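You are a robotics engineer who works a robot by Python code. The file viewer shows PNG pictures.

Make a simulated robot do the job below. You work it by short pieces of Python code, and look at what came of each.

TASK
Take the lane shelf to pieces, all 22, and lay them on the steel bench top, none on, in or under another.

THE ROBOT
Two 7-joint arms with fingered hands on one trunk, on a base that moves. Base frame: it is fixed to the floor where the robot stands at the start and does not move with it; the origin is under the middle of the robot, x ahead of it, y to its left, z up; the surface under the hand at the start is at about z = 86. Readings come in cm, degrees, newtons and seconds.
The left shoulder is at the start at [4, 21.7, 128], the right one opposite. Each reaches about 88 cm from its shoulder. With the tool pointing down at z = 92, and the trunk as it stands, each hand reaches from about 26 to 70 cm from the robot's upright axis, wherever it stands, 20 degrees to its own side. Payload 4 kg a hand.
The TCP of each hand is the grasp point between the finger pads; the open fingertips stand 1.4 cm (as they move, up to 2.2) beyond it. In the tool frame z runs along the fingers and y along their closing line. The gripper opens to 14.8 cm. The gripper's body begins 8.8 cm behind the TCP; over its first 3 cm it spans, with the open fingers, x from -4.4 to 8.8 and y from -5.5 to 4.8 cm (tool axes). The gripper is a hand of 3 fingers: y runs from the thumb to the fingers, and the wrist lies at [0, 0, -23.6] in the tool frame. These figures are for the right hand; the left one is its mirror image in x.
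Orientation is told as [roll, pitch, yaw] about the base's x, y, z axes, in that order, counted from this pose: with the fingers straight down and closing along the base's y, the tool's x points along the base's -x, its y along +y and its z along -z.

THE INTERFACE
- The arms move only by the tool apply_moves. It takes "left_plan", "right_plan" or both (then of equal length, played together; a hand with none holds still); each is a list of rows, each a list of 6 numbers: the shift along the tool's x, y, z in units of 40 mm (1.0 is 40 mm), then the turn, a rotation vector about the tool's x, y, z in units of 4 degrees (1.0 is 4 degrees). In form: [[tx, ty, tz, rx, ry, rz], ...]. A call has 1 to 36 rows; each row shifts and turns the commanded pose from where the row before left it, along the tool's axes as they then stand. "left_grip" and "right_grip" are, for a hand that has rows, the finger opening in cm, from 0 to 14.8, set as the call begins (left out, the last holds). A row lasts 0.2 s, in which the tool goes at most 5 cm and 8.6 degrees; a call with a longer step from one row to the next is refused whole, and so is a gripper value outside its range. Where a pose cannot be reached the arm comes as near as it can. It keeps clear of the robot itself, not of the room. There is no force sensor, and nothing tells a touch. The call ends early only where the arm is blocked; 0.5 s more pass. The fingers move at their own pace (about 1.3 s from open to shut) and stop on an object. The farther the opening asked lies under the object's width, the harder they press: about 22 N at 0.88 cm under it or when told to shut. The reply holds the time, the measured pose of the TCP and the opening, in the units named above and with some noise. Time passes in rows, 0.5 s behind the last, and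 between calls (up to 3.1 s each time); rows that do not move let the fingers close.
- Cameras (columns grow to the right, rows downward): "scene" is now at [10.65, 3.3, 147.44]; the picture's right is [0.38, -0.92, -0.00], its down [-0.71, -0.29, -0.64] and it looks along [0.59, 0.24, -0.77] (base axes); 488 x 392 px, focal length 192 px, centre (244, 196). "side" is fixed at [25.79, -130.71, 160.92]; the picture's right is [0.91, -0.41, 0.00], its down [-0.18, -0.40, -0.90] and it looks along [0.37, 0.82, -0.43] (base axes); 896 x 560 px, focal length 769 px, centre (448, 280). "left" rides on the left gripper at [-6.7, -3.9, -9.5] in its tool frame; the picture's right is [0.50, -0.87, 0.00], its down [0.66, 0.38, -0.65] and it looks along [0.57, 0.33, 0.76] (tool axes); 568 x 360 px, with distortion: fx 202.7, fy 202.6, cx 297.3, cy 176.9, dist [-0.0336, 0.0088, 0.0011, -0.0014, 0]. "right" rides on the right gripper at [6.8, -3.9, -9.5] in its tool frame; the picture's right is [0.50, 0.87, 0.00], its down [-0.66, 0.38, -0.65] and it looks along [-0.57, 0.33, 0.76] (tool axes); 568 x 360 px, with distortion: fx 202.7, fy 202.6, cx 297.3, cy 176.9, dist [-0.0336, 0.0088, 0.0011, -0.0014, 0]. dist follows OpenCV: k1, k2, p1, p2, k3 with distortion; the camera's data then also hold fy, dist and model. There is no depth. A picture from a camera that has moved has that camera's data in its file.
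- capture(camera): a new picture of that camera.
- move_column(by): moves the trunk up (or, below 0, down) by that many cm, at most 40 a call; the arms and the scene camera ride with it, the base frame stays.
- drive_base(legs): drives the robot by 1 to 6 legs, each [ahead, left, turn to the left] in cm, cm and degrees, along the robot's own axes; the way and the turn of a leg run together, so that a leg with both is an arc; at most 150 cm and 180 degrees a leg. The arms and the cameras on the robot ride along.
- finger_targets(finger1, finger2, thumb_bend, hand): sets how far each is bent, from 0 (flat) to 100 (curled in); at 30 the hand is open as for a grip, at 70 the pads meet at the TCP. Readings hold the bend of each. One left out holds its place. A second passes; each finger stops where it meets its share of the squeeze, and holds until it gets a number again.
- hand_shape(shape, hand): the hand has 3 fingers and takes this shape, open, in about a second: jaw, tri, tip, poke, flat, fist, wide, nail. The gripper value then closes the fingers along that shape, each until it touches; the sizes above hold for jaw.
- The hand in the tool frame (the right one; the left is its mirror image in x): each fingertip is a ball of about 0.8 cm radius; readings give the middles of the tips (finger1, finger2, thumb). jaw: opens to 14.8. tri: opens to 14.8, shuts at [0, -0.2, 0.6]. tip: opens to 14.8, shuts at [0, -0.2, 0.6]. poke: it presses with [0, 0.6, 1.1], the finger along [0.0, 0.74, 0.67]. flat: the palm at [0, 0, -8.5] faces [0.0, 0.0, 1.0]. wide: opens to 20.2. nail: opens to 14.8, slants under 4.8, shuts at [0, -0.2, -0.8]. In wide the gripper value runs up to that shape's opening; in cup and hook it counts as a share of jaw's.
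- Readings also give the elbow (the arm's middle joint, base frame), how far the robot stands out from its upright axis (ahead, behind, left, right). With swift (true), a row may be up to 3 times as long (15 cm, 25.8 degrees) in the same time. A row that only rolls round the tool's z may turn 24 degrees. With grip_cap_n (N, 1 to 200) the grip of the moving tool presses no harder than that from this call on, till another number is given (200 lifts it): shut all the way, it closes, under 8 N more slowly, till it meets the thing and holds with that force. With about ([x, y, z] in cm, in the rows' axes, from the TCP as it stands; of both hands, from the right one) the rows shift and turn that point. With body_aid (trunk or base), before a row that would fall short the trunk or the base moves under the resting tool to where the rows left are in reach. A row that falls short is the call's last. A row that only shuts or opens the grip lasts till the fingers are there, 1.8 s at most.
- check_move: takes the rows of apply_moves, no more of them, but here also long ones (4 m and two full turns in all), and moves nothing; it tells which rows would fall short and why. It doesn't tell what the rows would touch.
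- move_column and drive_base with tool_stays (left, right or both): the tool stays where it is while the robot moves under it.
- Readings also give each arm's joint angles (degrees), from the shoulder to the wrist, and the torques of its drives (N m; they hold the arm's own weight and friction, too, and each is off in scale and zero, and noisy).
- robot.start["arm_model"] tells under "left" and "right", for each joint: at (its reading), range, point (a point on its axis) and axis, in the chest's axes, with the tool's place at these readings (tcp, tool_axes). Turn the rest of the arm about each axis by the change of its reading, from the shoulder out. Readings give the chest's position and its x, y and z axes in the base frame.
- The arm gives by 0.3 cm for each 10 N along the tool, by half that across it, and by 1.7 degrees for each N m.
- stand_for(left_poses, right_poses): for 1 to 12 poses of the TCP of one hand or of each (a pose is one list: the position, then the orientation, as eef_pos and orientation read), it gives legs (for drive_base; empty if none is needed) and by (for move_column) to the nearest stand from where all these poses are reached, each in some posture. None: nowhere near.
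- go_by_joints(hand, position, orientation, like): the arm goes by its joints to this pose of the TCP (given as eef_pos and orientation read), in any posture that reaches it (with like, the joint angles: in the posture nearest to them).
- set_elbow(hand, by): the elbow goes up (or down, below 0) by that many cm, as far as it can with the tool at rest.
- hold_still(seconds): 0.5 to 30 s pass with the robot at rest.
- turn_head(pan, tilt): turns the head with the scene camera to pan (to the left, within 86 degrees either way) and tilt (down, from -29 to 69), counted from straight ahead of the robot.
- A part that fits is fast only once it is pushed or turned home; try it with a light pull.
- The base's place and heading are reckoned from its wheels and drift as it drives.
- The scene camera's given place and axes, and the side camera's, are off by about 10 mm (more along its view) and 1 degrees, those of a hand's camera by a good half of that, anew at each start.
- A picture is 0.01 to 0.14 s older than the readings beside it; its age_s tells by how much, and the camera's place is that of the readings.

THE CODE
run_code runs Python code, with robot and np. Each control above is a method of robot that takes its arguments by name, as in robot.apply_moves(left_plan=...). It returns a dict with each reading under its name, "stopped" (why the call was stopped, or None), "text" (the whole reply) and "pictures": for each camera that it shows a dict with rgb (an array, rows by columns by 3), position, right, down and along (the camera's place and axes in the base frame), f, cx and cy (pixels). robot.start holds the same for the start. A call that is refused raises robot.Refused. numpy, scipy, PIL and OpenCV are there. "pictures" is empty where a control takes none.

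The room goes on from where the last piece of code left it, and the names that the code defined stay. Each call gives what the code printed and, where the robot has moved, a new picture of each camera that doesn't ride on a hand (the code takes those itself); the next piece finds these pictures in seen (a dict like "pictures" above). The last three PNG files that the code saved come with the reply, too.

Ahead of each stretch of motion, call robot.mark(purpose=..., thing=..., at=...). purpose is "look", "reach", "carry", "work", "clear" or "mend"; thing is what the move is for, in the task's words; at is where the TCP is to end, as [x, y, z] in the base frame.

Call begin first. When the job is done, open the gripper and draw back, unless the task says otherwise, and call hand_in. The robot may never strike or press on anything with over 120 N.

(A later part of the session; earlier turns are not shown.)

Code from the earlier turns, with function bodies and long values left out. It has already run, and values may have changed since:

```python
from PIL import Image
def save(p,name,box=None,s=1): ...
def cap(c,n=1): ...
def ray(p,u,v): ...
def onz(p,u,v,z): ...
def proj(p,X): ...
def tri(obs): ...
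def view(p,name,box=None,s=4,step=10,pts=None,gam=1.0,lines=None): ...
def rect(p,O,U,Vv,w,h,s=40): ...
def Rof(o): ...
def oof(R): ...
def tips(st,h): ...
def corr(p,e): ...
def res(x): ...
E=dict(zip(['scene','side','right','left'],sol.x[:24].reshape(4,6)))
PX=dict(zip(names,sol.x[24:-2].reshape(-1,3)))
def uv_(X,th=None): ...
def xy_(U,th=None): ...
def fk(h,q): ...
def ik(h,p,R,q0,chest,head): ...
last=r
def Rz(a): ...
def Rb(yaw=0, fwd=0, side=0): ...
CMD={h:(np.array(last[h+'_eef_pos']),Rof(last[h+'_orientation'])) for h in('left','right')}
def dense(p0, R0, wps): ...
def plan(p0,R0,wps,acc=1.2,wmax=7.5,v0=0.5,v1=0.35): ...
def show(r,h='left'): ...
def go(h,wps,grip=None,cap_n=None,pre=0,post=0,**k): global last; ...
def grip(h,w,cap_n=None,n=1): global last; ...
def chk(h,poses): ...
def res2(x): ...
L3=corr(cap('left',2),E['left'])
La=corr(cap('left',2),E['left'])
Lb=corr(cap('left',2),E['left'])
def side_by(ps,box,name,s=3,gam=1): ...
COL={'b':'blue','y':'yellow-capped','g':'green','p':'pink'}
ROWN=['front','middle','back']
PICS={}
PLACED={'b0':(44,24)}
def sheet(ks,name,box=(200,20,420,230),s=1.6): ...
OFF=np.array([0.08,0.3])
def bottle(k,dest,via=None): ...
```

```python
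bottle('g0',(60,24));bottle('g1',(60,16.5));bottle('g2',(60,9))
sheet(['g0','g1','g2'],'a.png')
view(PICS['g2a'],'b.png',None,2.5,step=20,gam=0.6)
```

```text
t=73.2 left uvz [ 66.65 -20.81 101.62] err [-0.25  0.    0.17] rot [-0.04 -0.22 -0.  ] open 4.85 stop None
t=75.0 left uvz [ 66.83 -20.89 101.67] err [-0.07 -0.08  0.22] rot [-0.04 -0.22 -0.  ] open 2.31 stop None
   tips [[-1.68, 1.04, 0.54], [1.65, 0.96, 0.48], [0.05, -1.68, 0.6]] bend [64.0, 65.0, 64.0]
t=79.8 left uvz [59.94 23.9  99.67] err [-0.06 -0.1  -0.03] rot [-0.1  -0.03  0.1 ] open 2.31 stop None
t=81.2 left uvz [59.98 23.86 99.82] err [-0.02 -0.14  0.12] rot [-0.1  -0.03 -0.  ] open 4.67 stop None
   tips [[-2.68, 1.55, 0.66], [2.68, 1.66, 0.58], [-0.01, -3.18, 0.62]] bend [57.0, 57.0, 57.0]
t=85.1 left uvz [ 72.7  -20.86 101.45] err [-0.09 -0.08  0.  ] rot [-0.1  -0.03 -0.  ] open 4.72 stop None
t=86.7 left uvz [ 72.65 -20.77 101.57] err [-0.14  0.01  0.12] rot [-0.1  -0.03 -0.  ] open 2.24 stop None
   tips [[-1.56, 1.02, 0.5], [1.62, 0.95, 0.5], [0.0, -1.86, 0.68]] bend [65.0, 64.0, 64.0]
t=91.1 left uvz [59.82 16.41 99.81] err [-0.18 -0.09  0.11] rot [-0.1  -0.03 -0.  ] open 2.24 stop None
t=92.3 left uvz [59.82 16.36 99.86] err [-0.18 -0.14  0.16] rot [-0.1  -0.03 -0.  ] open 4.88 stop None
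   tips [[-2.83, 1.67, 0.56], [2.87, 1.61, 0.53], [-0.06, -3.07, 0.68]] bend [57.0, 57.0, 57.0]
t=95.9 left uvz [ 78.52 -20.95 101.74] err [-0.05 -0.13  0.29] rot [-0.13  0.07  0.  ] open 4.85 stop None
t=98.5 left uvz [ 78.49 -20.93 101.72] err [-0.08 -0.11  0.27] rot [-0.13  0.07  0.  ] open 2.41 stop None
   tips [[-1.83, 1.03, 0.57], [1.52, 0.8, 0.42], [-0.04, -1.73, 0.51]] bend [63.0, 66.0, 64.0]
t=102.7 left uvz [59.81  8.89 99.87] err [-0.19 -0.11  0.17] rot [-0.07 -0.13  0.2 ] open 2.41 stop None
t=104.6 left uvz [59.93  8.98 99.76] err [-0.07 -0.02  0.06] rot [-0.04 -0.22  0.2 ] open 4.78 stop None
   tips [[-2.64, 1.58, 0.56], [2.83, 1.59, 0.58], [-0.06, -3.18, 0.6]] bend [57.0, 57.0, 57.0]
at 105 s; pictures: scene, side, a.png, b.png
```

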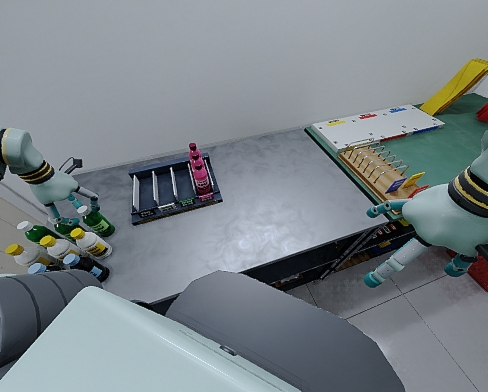

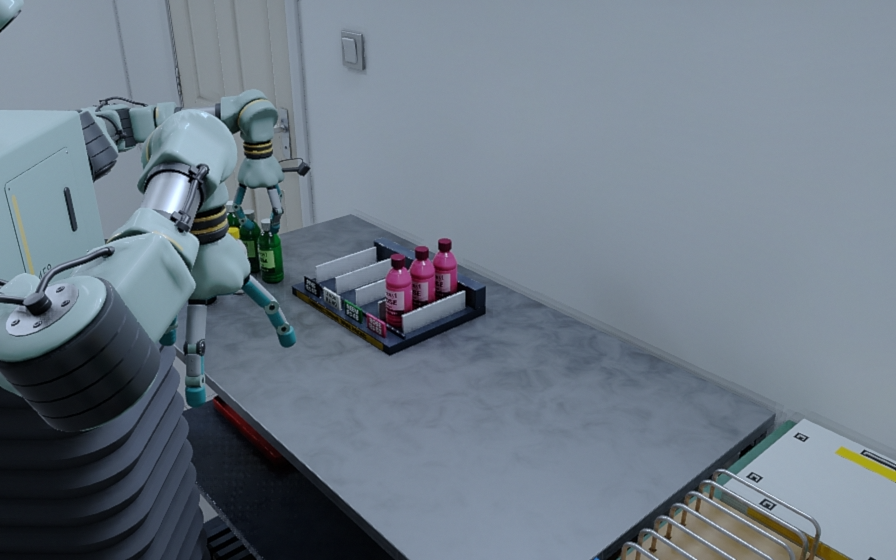

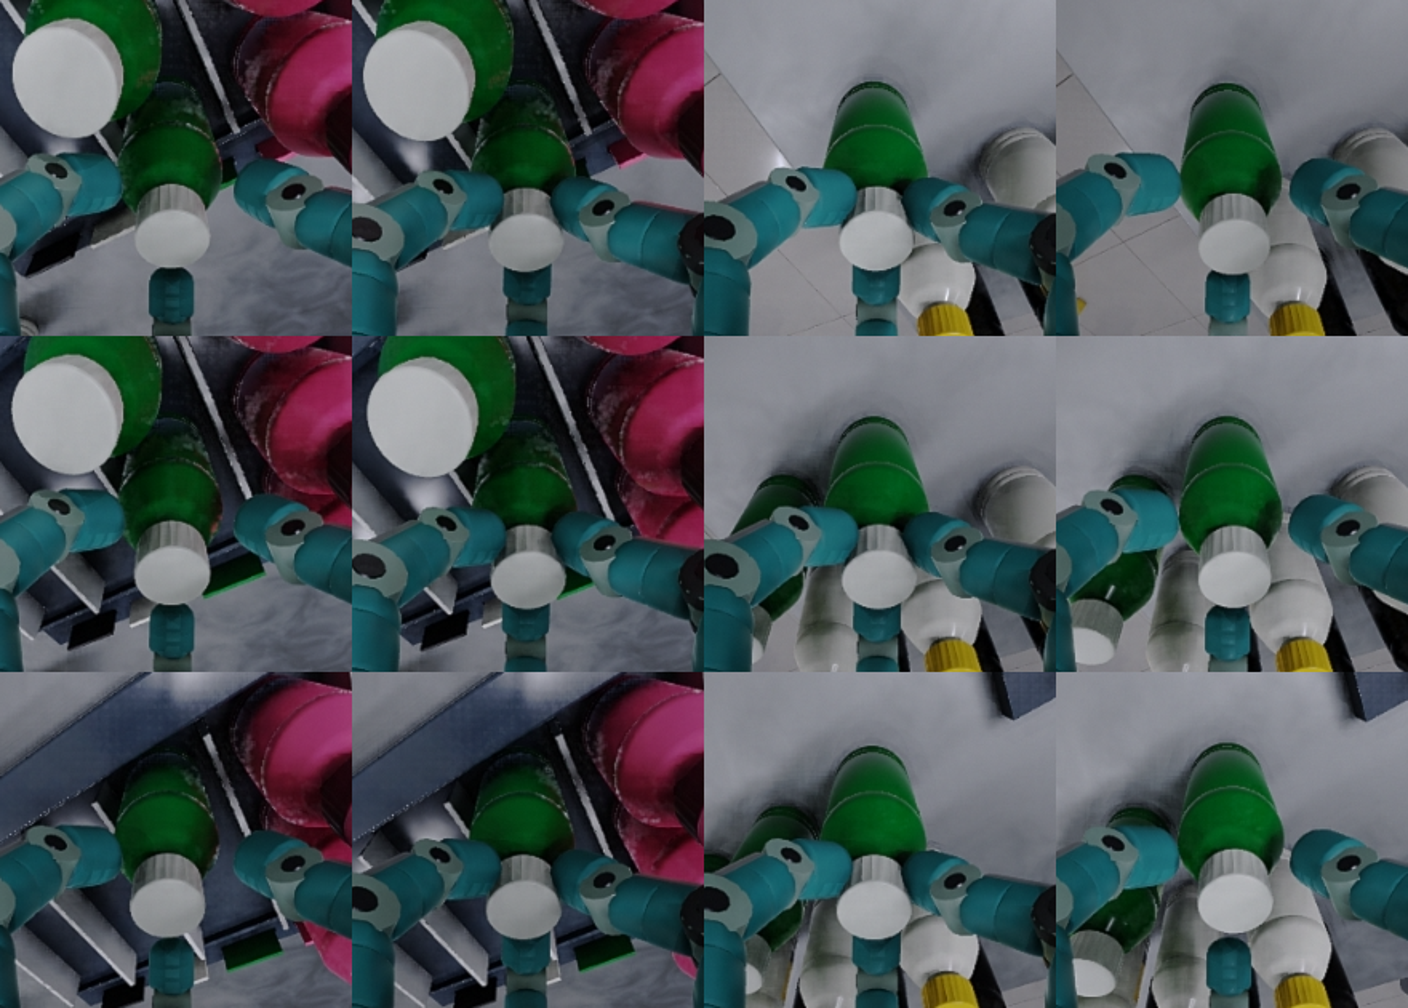

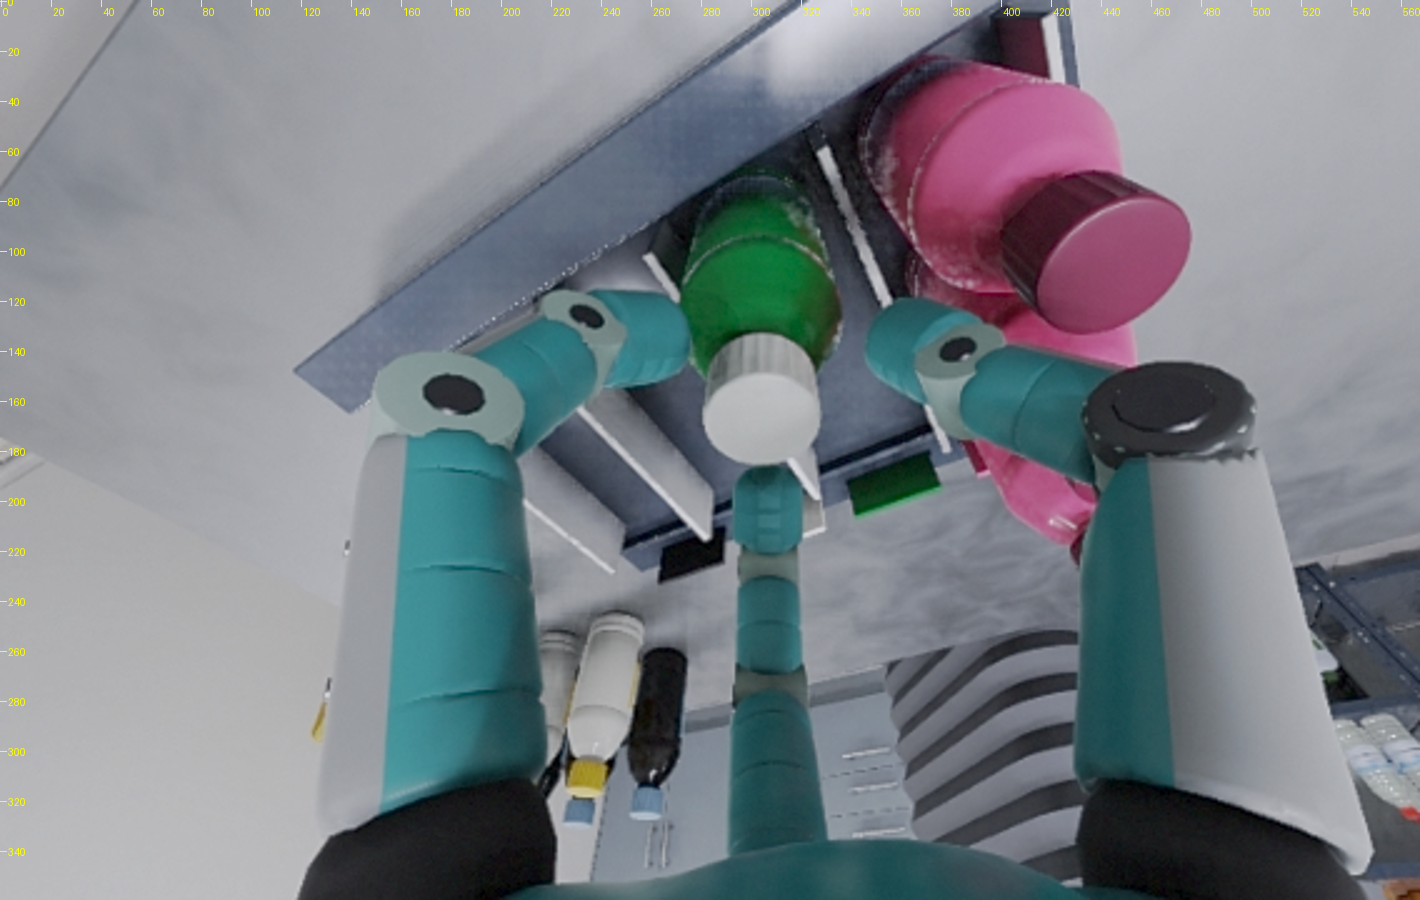

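```python
bottle('p0',(68,24));bottle('p1',(68,16.5));bottle('p2',(68,9))
sheet(['p0','p1','p2'],'a.png')
view(PICS['p2a'],'b.png',None,2.5,step=20,gam=0.6)
D4=corr(cap('side',8),E['side']);view(D4,'c.png',(280,225,500,365),6.5,gam=0.6)
```

```text
t=108.0 left uvz [ 66.72 -28.34 101.73] err [-0.16 -0.15  0.28] rot [-0.16 -0.15 -0.  ] open 4.78 stop None
t=109.6 left uvz [ 66.74 -28.32 101.71] err [-0.15 -0.13  0.26] rot [-0.16 -0.15 -0.  ] open 2.2 stop None
   tips [[-1.65, 0.98, 0.57], [1.59, 0.91, 0.46], [-0.06, -1.71, 0.64]] bend [63.0, 65.0, 65.0]
t=114.5 left uvz [67.76 23.9  99.92] err [-0.24 -0.1   0.22] rot [-0.19 -0.06 -0.  ] open 2.09 stop None
t=115.7 left uvz [67.94 23.96 99.9 ] err [-0.06 -0.04  0.2 ] rot [-0.16 -0.15 -0.  ] open 4.83 stop None
   tips [[-2.75, 1.64, 0.56], [2.64, 1.64, 0.59], [0.03, -3.22, 0.59]] bend [57.0, 57.0, 57.0]
t=119.7 left uvz [ 72.65 -28.09 101.79] err [-0.14  0.04  0.34] rot [-0.16 -0.15 -0.  ] open 4.83 stop None
t=121.3 left uvz [ 72.67 -28.07 101.76] err [-0.13  0.06  0.31] rot [-0.16 -0.15 -0.  ] open 2.16 stop None
   tips [[-1.83, 1.13, 0.63], [1.44, 0.81, 0.5], [0.08, -1.65, 0.62]] bend [63.0, 65.0, 65.0]
t=125.8 left uvz [67.84 16.5  99.88] err [-0.16 -0.    0.18] rot [-0.13  0.07  0.  ] open 2.14 stop None
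t=126.9 left uvz [67.92 16.55 99.83] err [-0.08  0.05  0.13] rot [-0.16 -0.15 -0.  ] open 4.71 stop None
   tips [[-2.78, 1.62, 0.56], [2.73, 1.64, 0.63], [-0.07, -3.17, 0.64]] bend [57.0, 57.0, 57.0]
t=131.4 left uvz [ 78.45 -28.04 101.87] err [-0.13  0.1   0.42] rot [-0.16 -0.15 -0.  ] open 4.76 stop None
t=132.8 left uvz [ 78.43 -28.03 101.89] err [-0.15  0.11  0.44] rot [-0.16 -0.15 -0.  ] open 2.34 stop None
   tips [[-2.07, 1.1, 0.61], [1.53, 0.91, 0.56], [0.02, -2.11, 0.58]] bend [62.0, 65.0, 63.0]
t=137.8 left uvz [67.82  8.87 99.95] err [-0.18 -0.13  0.25] rot [-0.1  -0.03  0.1 ] open 2.37 stop None
t=139.1 left uvz [67.9   9.07 99.9 ] err [-0.1   0.07  0.2 ] rot [-0.1  -0.03 -0.  ] open 4.78 stop None
   tips [[-2.8, 1.56, 0.59], [2.7, 1.59, 0.55], [0.0, -3.08, 0.6]] bend [57.0, 57.0, 57.0]
at 139 s; pictures: scene, side, a.png, b.png, c.png
```

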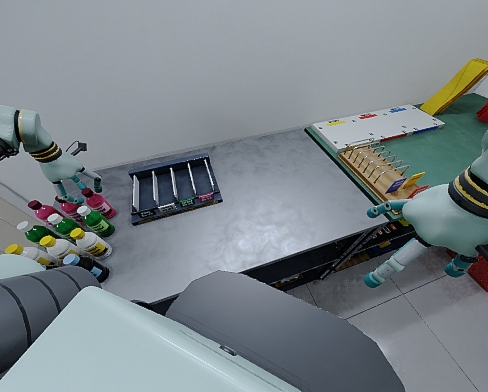

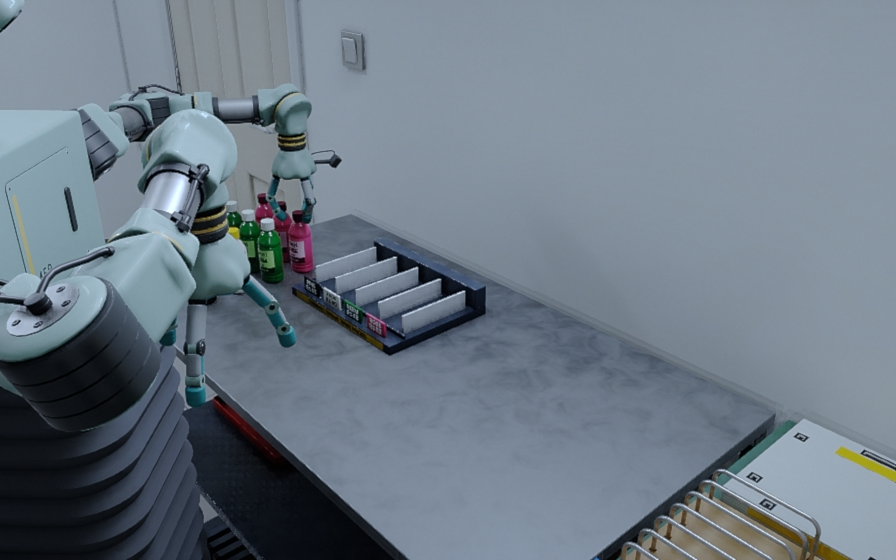

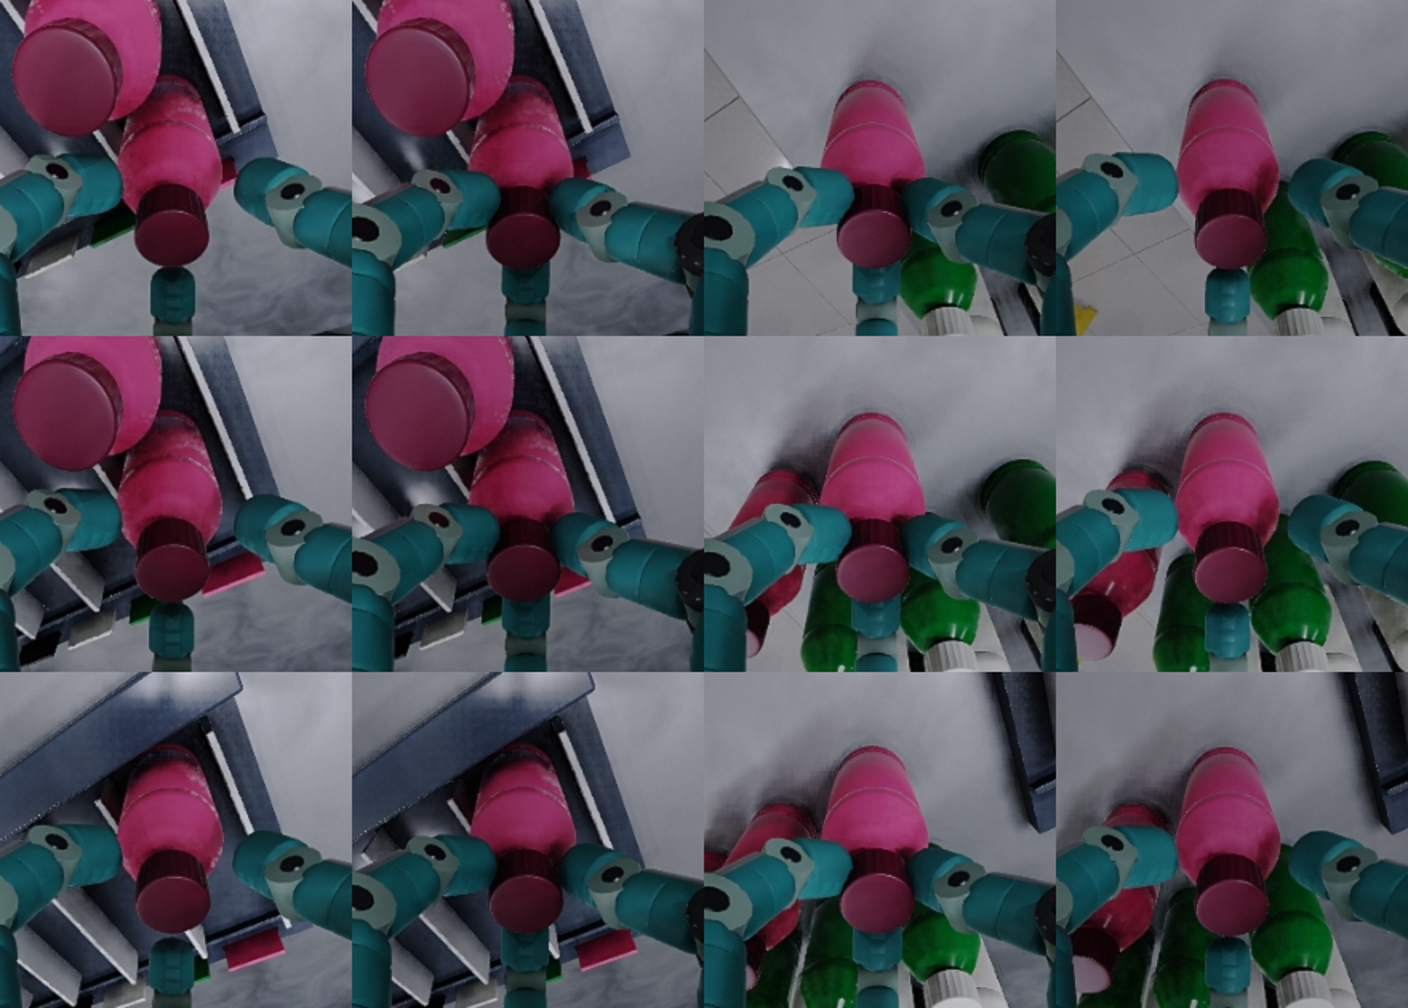

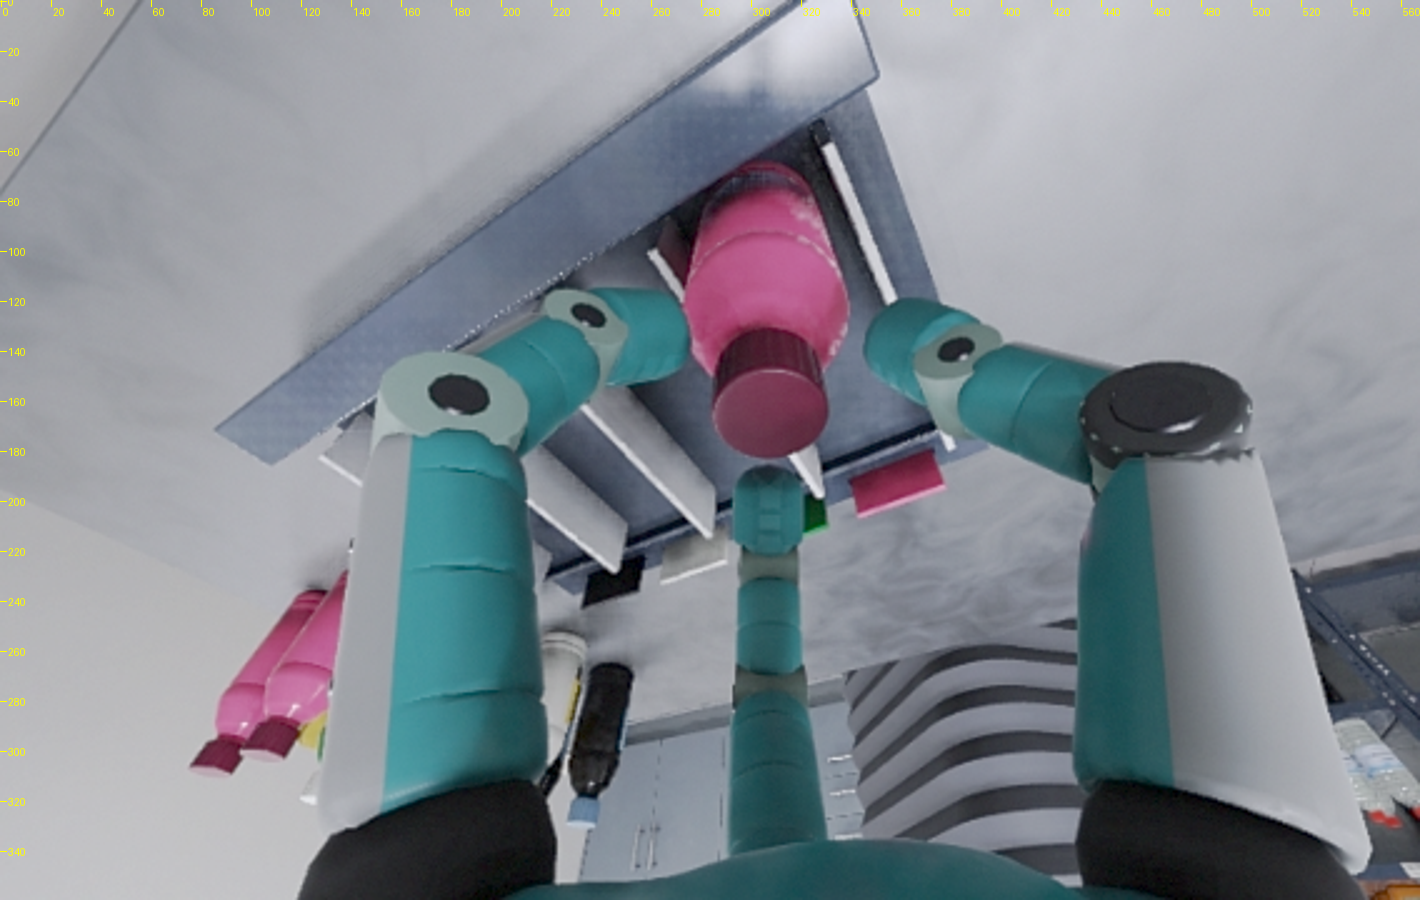

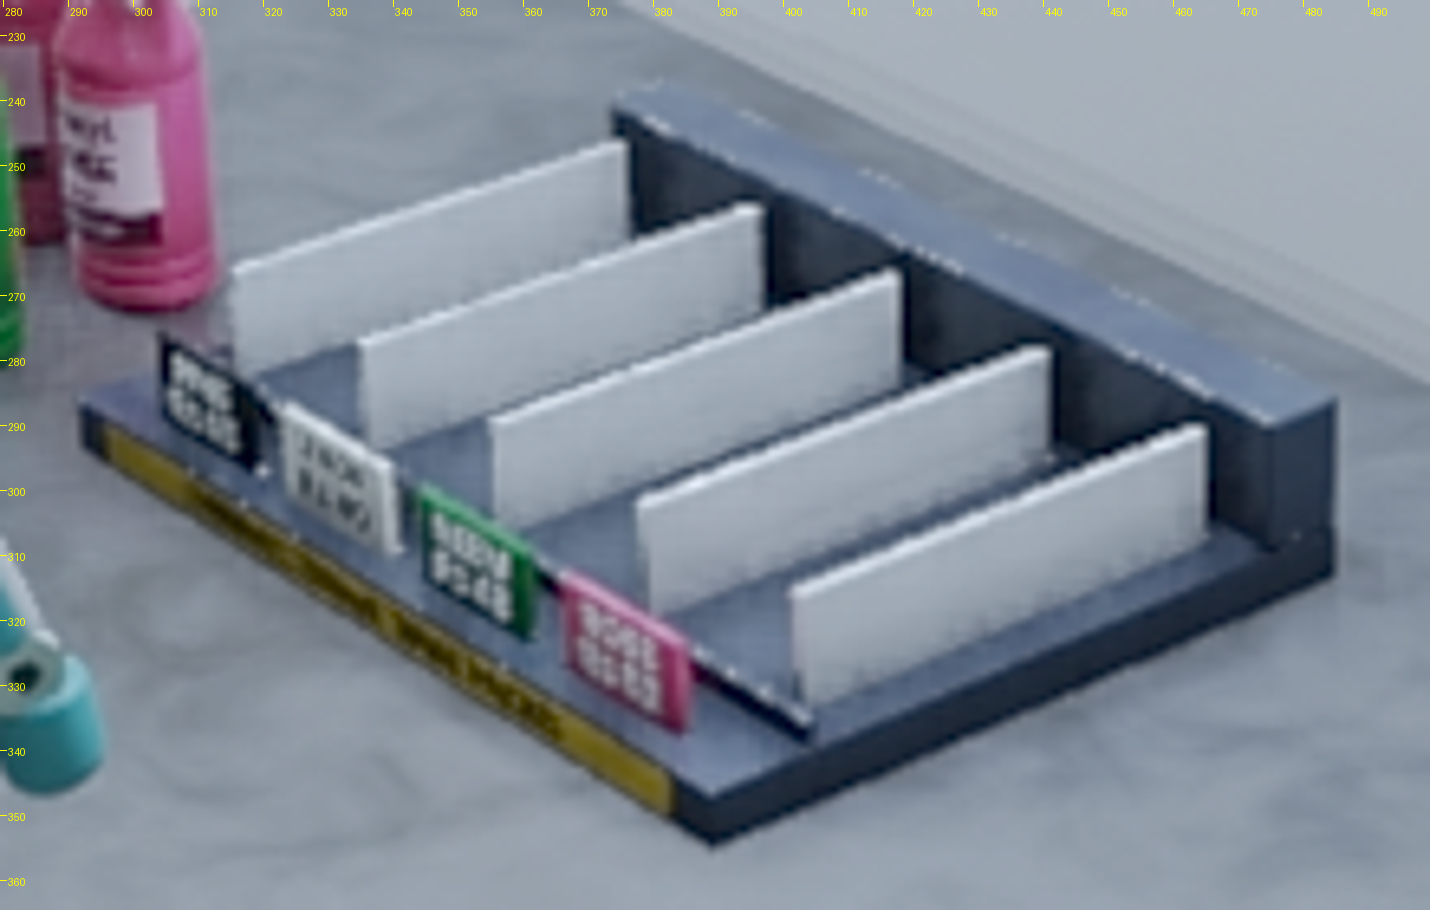

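```python
fr=[(315.5,265.7),(335.3,277),(355.5,288.8),(378,301.2),(402,315)];re=[(375,246.3),(395.5,256.2),(417,266.5),(440,278),(464,290.3)]
print('bottom',uv_(onz(D4,403.5,333,87.7)),uv_(onz(D4,465,307,87.7)),'tag',uv_(onz(D4,385,337,87.7)),uv_(onz(D4,367,326,87.7)))
for z in (91.3,91.6):
    print(z,[uv_(onz(D4,*a,z))[:2] for a in fr],[uv_(onz(D4,*a,z))[:2] for a in re])
for z in (90.5,90.8): print(z,[uv_(onz(D4,*a,z))[:2] for a in [(304.3,275.8),(323.5,286.7),(339.5,296),(344.5,298.8),(362,308.7),(366.5,312),(385.5,322.7)]])
for obs in [[(PICS['g2a'],327,199),(PICS['p2a'],285,214.5),(PICS['y2a'],378.5,180.5)],[(PICS['g2a'],283.5,215.5),(PICS['p2a'],246.5,228),(PICS['y2a'],327,200),(PICS['b2a'],378.5,180.5)],
            [(PICS['y2a'],329,60),(PICS['g2a'],258.5,101.5)],[(PICS['g2a'],329,59),(PICS['p2a'],260.5,100)]]:
    X,e=tri(obs);print(uv_(X),e)
view(PICS['p1a'],'a.png',(150,0,450,260),4.5,gam=0.6)
view(PICS['p0a'],'b.png',(150,0,450,260),4.5,gam=0.6)
view(PICS['p2a'],'c.png',(220,0,420,250),5,gam=0.6)
```

```text
bottom [ 65.15 -31.95  87.7 ] [ 81.1 -31.9  87.7] tag [ 61.6  -30.83  87.7 ] [ 61.56 -25.18  87.7 ]
91.3 [array([65.25, -1.82]), array([65.26, -9.29]), array([ 65.21, -16.56]), array([ 65.34, -23.9 ]), array([ 65.33, -31.41])] [array([81.12, -1.78]), array([81.21, -9.18]), array([ 81.33, -16.47]), array([ 81.29, -24.  ]), array([ 81.16, -31.47])]
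91.6 [array([64.91, -2.39]), array([64.92, -9.83]), array([ 64.87, -17.06]), array([ 65.  , -24.37]), array([ 64.98, -31.85])] [array([80.72, -2.35]), array([80.8 , -9.72]), array([ 80.92, -16.98]), array([ 80.88, -24.47]), array([ 80.75, -31.91])]
90.5 [array([61.6 , -3.07]), array([ 61.76, -10.11]), array([ 61.83, -15.75]), array([ 61.88, -17.43]), array([ 62.02, -23.13]), array([ 61.87, -24.79]), array([ 62.03, -30.57])]
90.8 [array([61.28, -3.63]), array([ 61.44, -10.64]), array([ 61.51, -16.26]), array([ 61.56, -17.92]), array([ 61.7 , -23.59]), array([ 61.55, -25.26]), array([ 61.71, -31.01])]
[ 63.95 -17.08  90.94] [0.1, 0.06, 0.06]
[64.22 -9.79 91.28] [0.07, 0.14, 0.11, 0.1]
[ 80.5  -16.97  91.44] [0.02, 0.02]
[ 80.44 -24.41  91.1 ] [0.02, 0.02]
at 139 s; pictures: a.png, b.png, c.png
```

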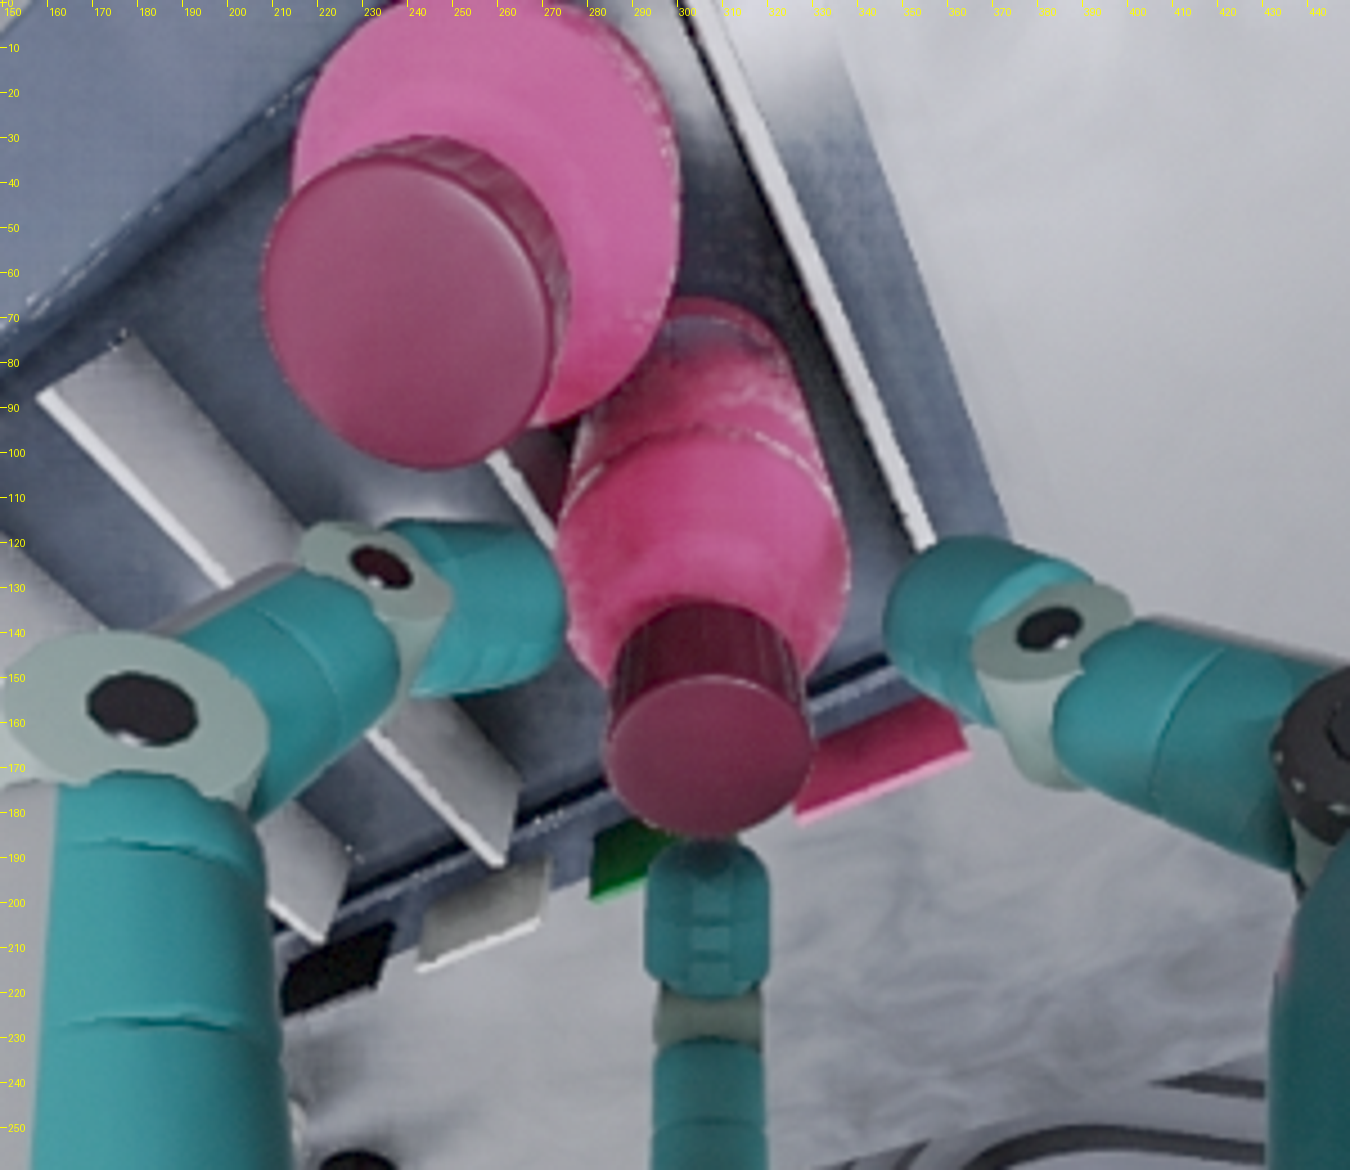

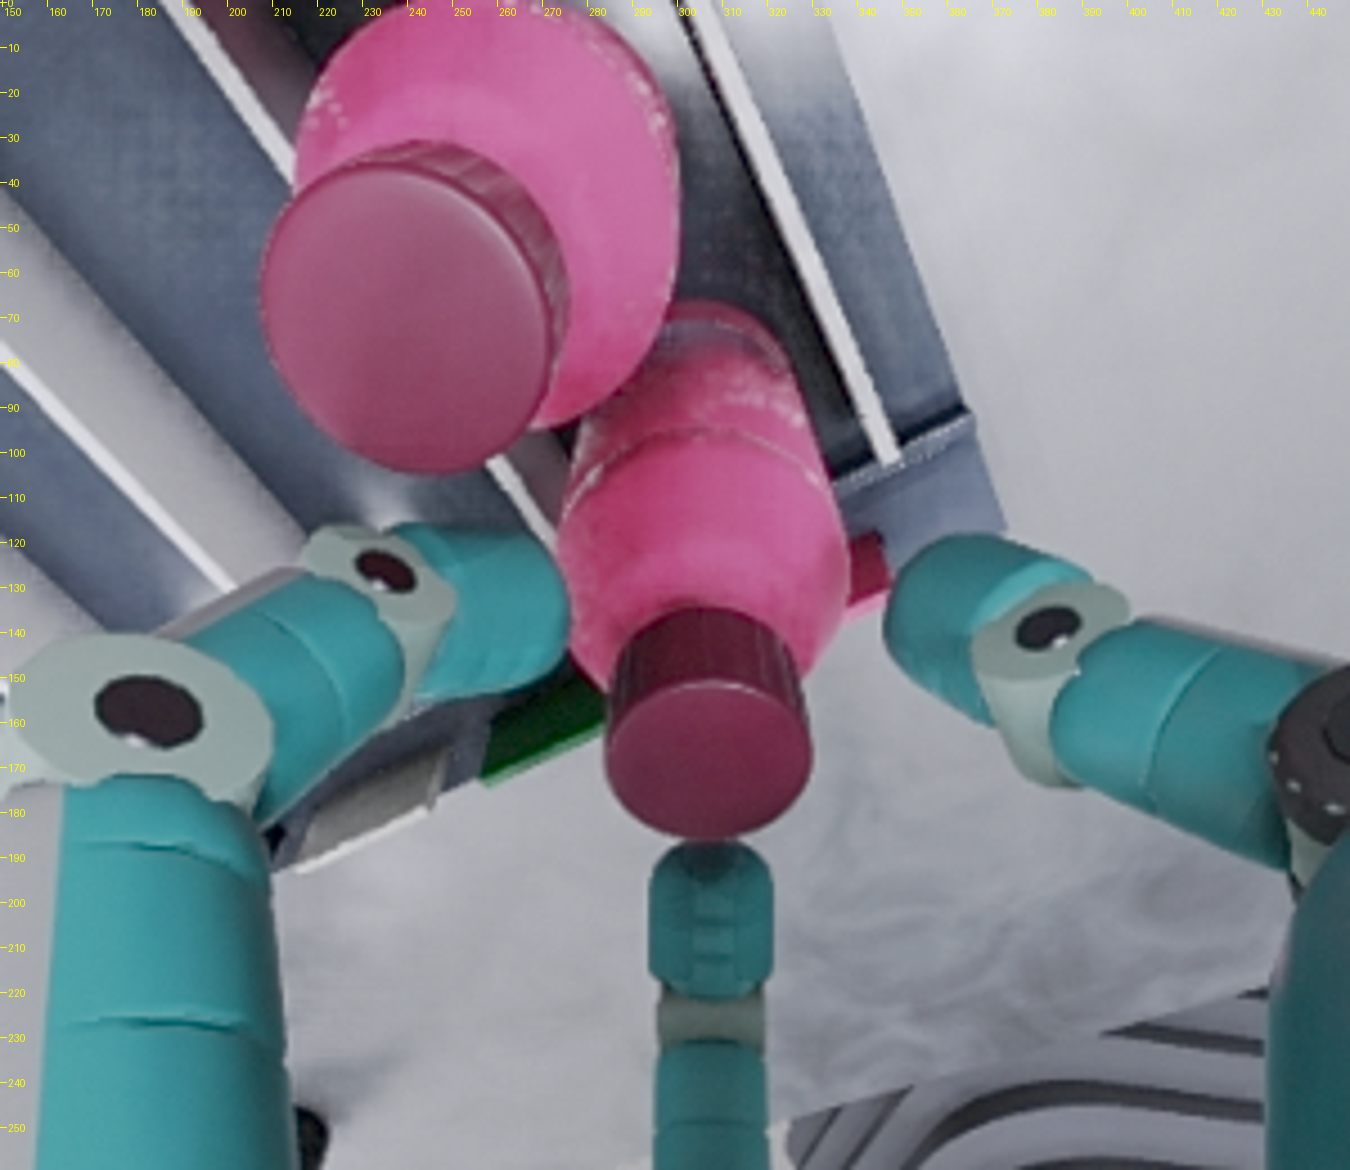

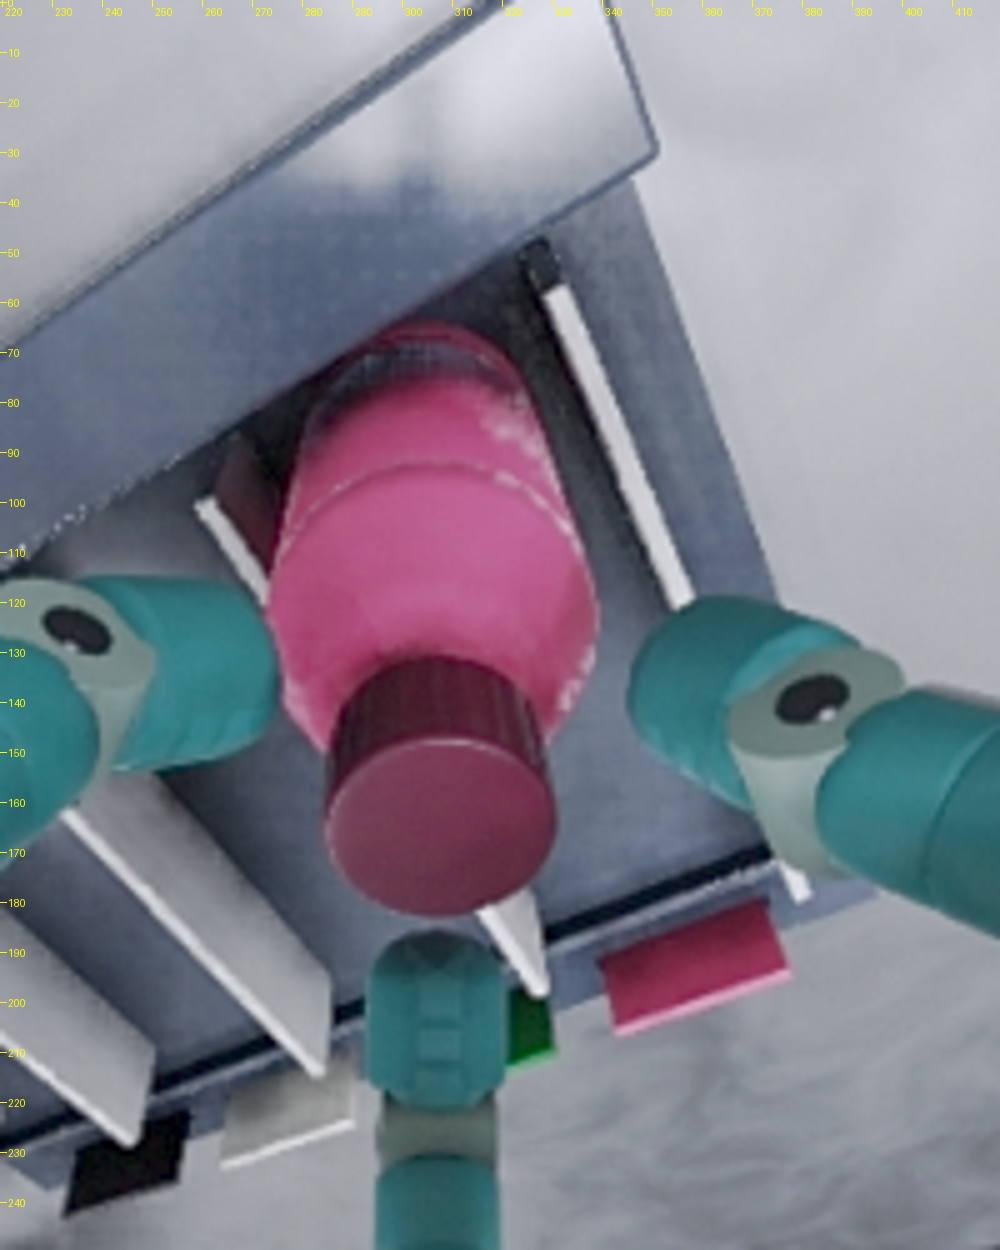

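```python
robot.mark(purpose='reach',thing='left divider',at=[float(x) for x in xy_((72.7,-2.5,91))])
go('left',[((68,9,105),Rb(0),2.2,2.2),((72.7,-2.5,104),Rb(0),3.5,3.5),((72.7,-2.5,95.5),Rb(0),0,2.5)])
L5=corr(cap('left',3),E['left'])
def divbox(v,u0=64.6,u1=80.6,zt=91.5,t=0.4): return [xy_(a) for a in [(u0,v-t/2,87.7),(u0,v-t/2,zt),(u1,v-t/2,zt),(u1,v+t/2,zt),(u0,v+t/2,zt),(u0,v-t/2,zt)]]
DV=[-2.5,-9.83,-17.16,-24.5,-31.83]
view(L5,'a.png',None,2.5,step=20,gam=0.6,lines=[divbox(v) for v in DV[:3]])
view(L5,'b.png',(180,0,460,220),5,gam=0.6)
```

```text
t=141.8 left uvz [72.63 -2.5  95.75] err [-0.07  0.    0.25] rot [-0.13  0.07  0.  ] open 4.78 stop None
at 142 s; pictures: scene, side, a.png, b.png
```

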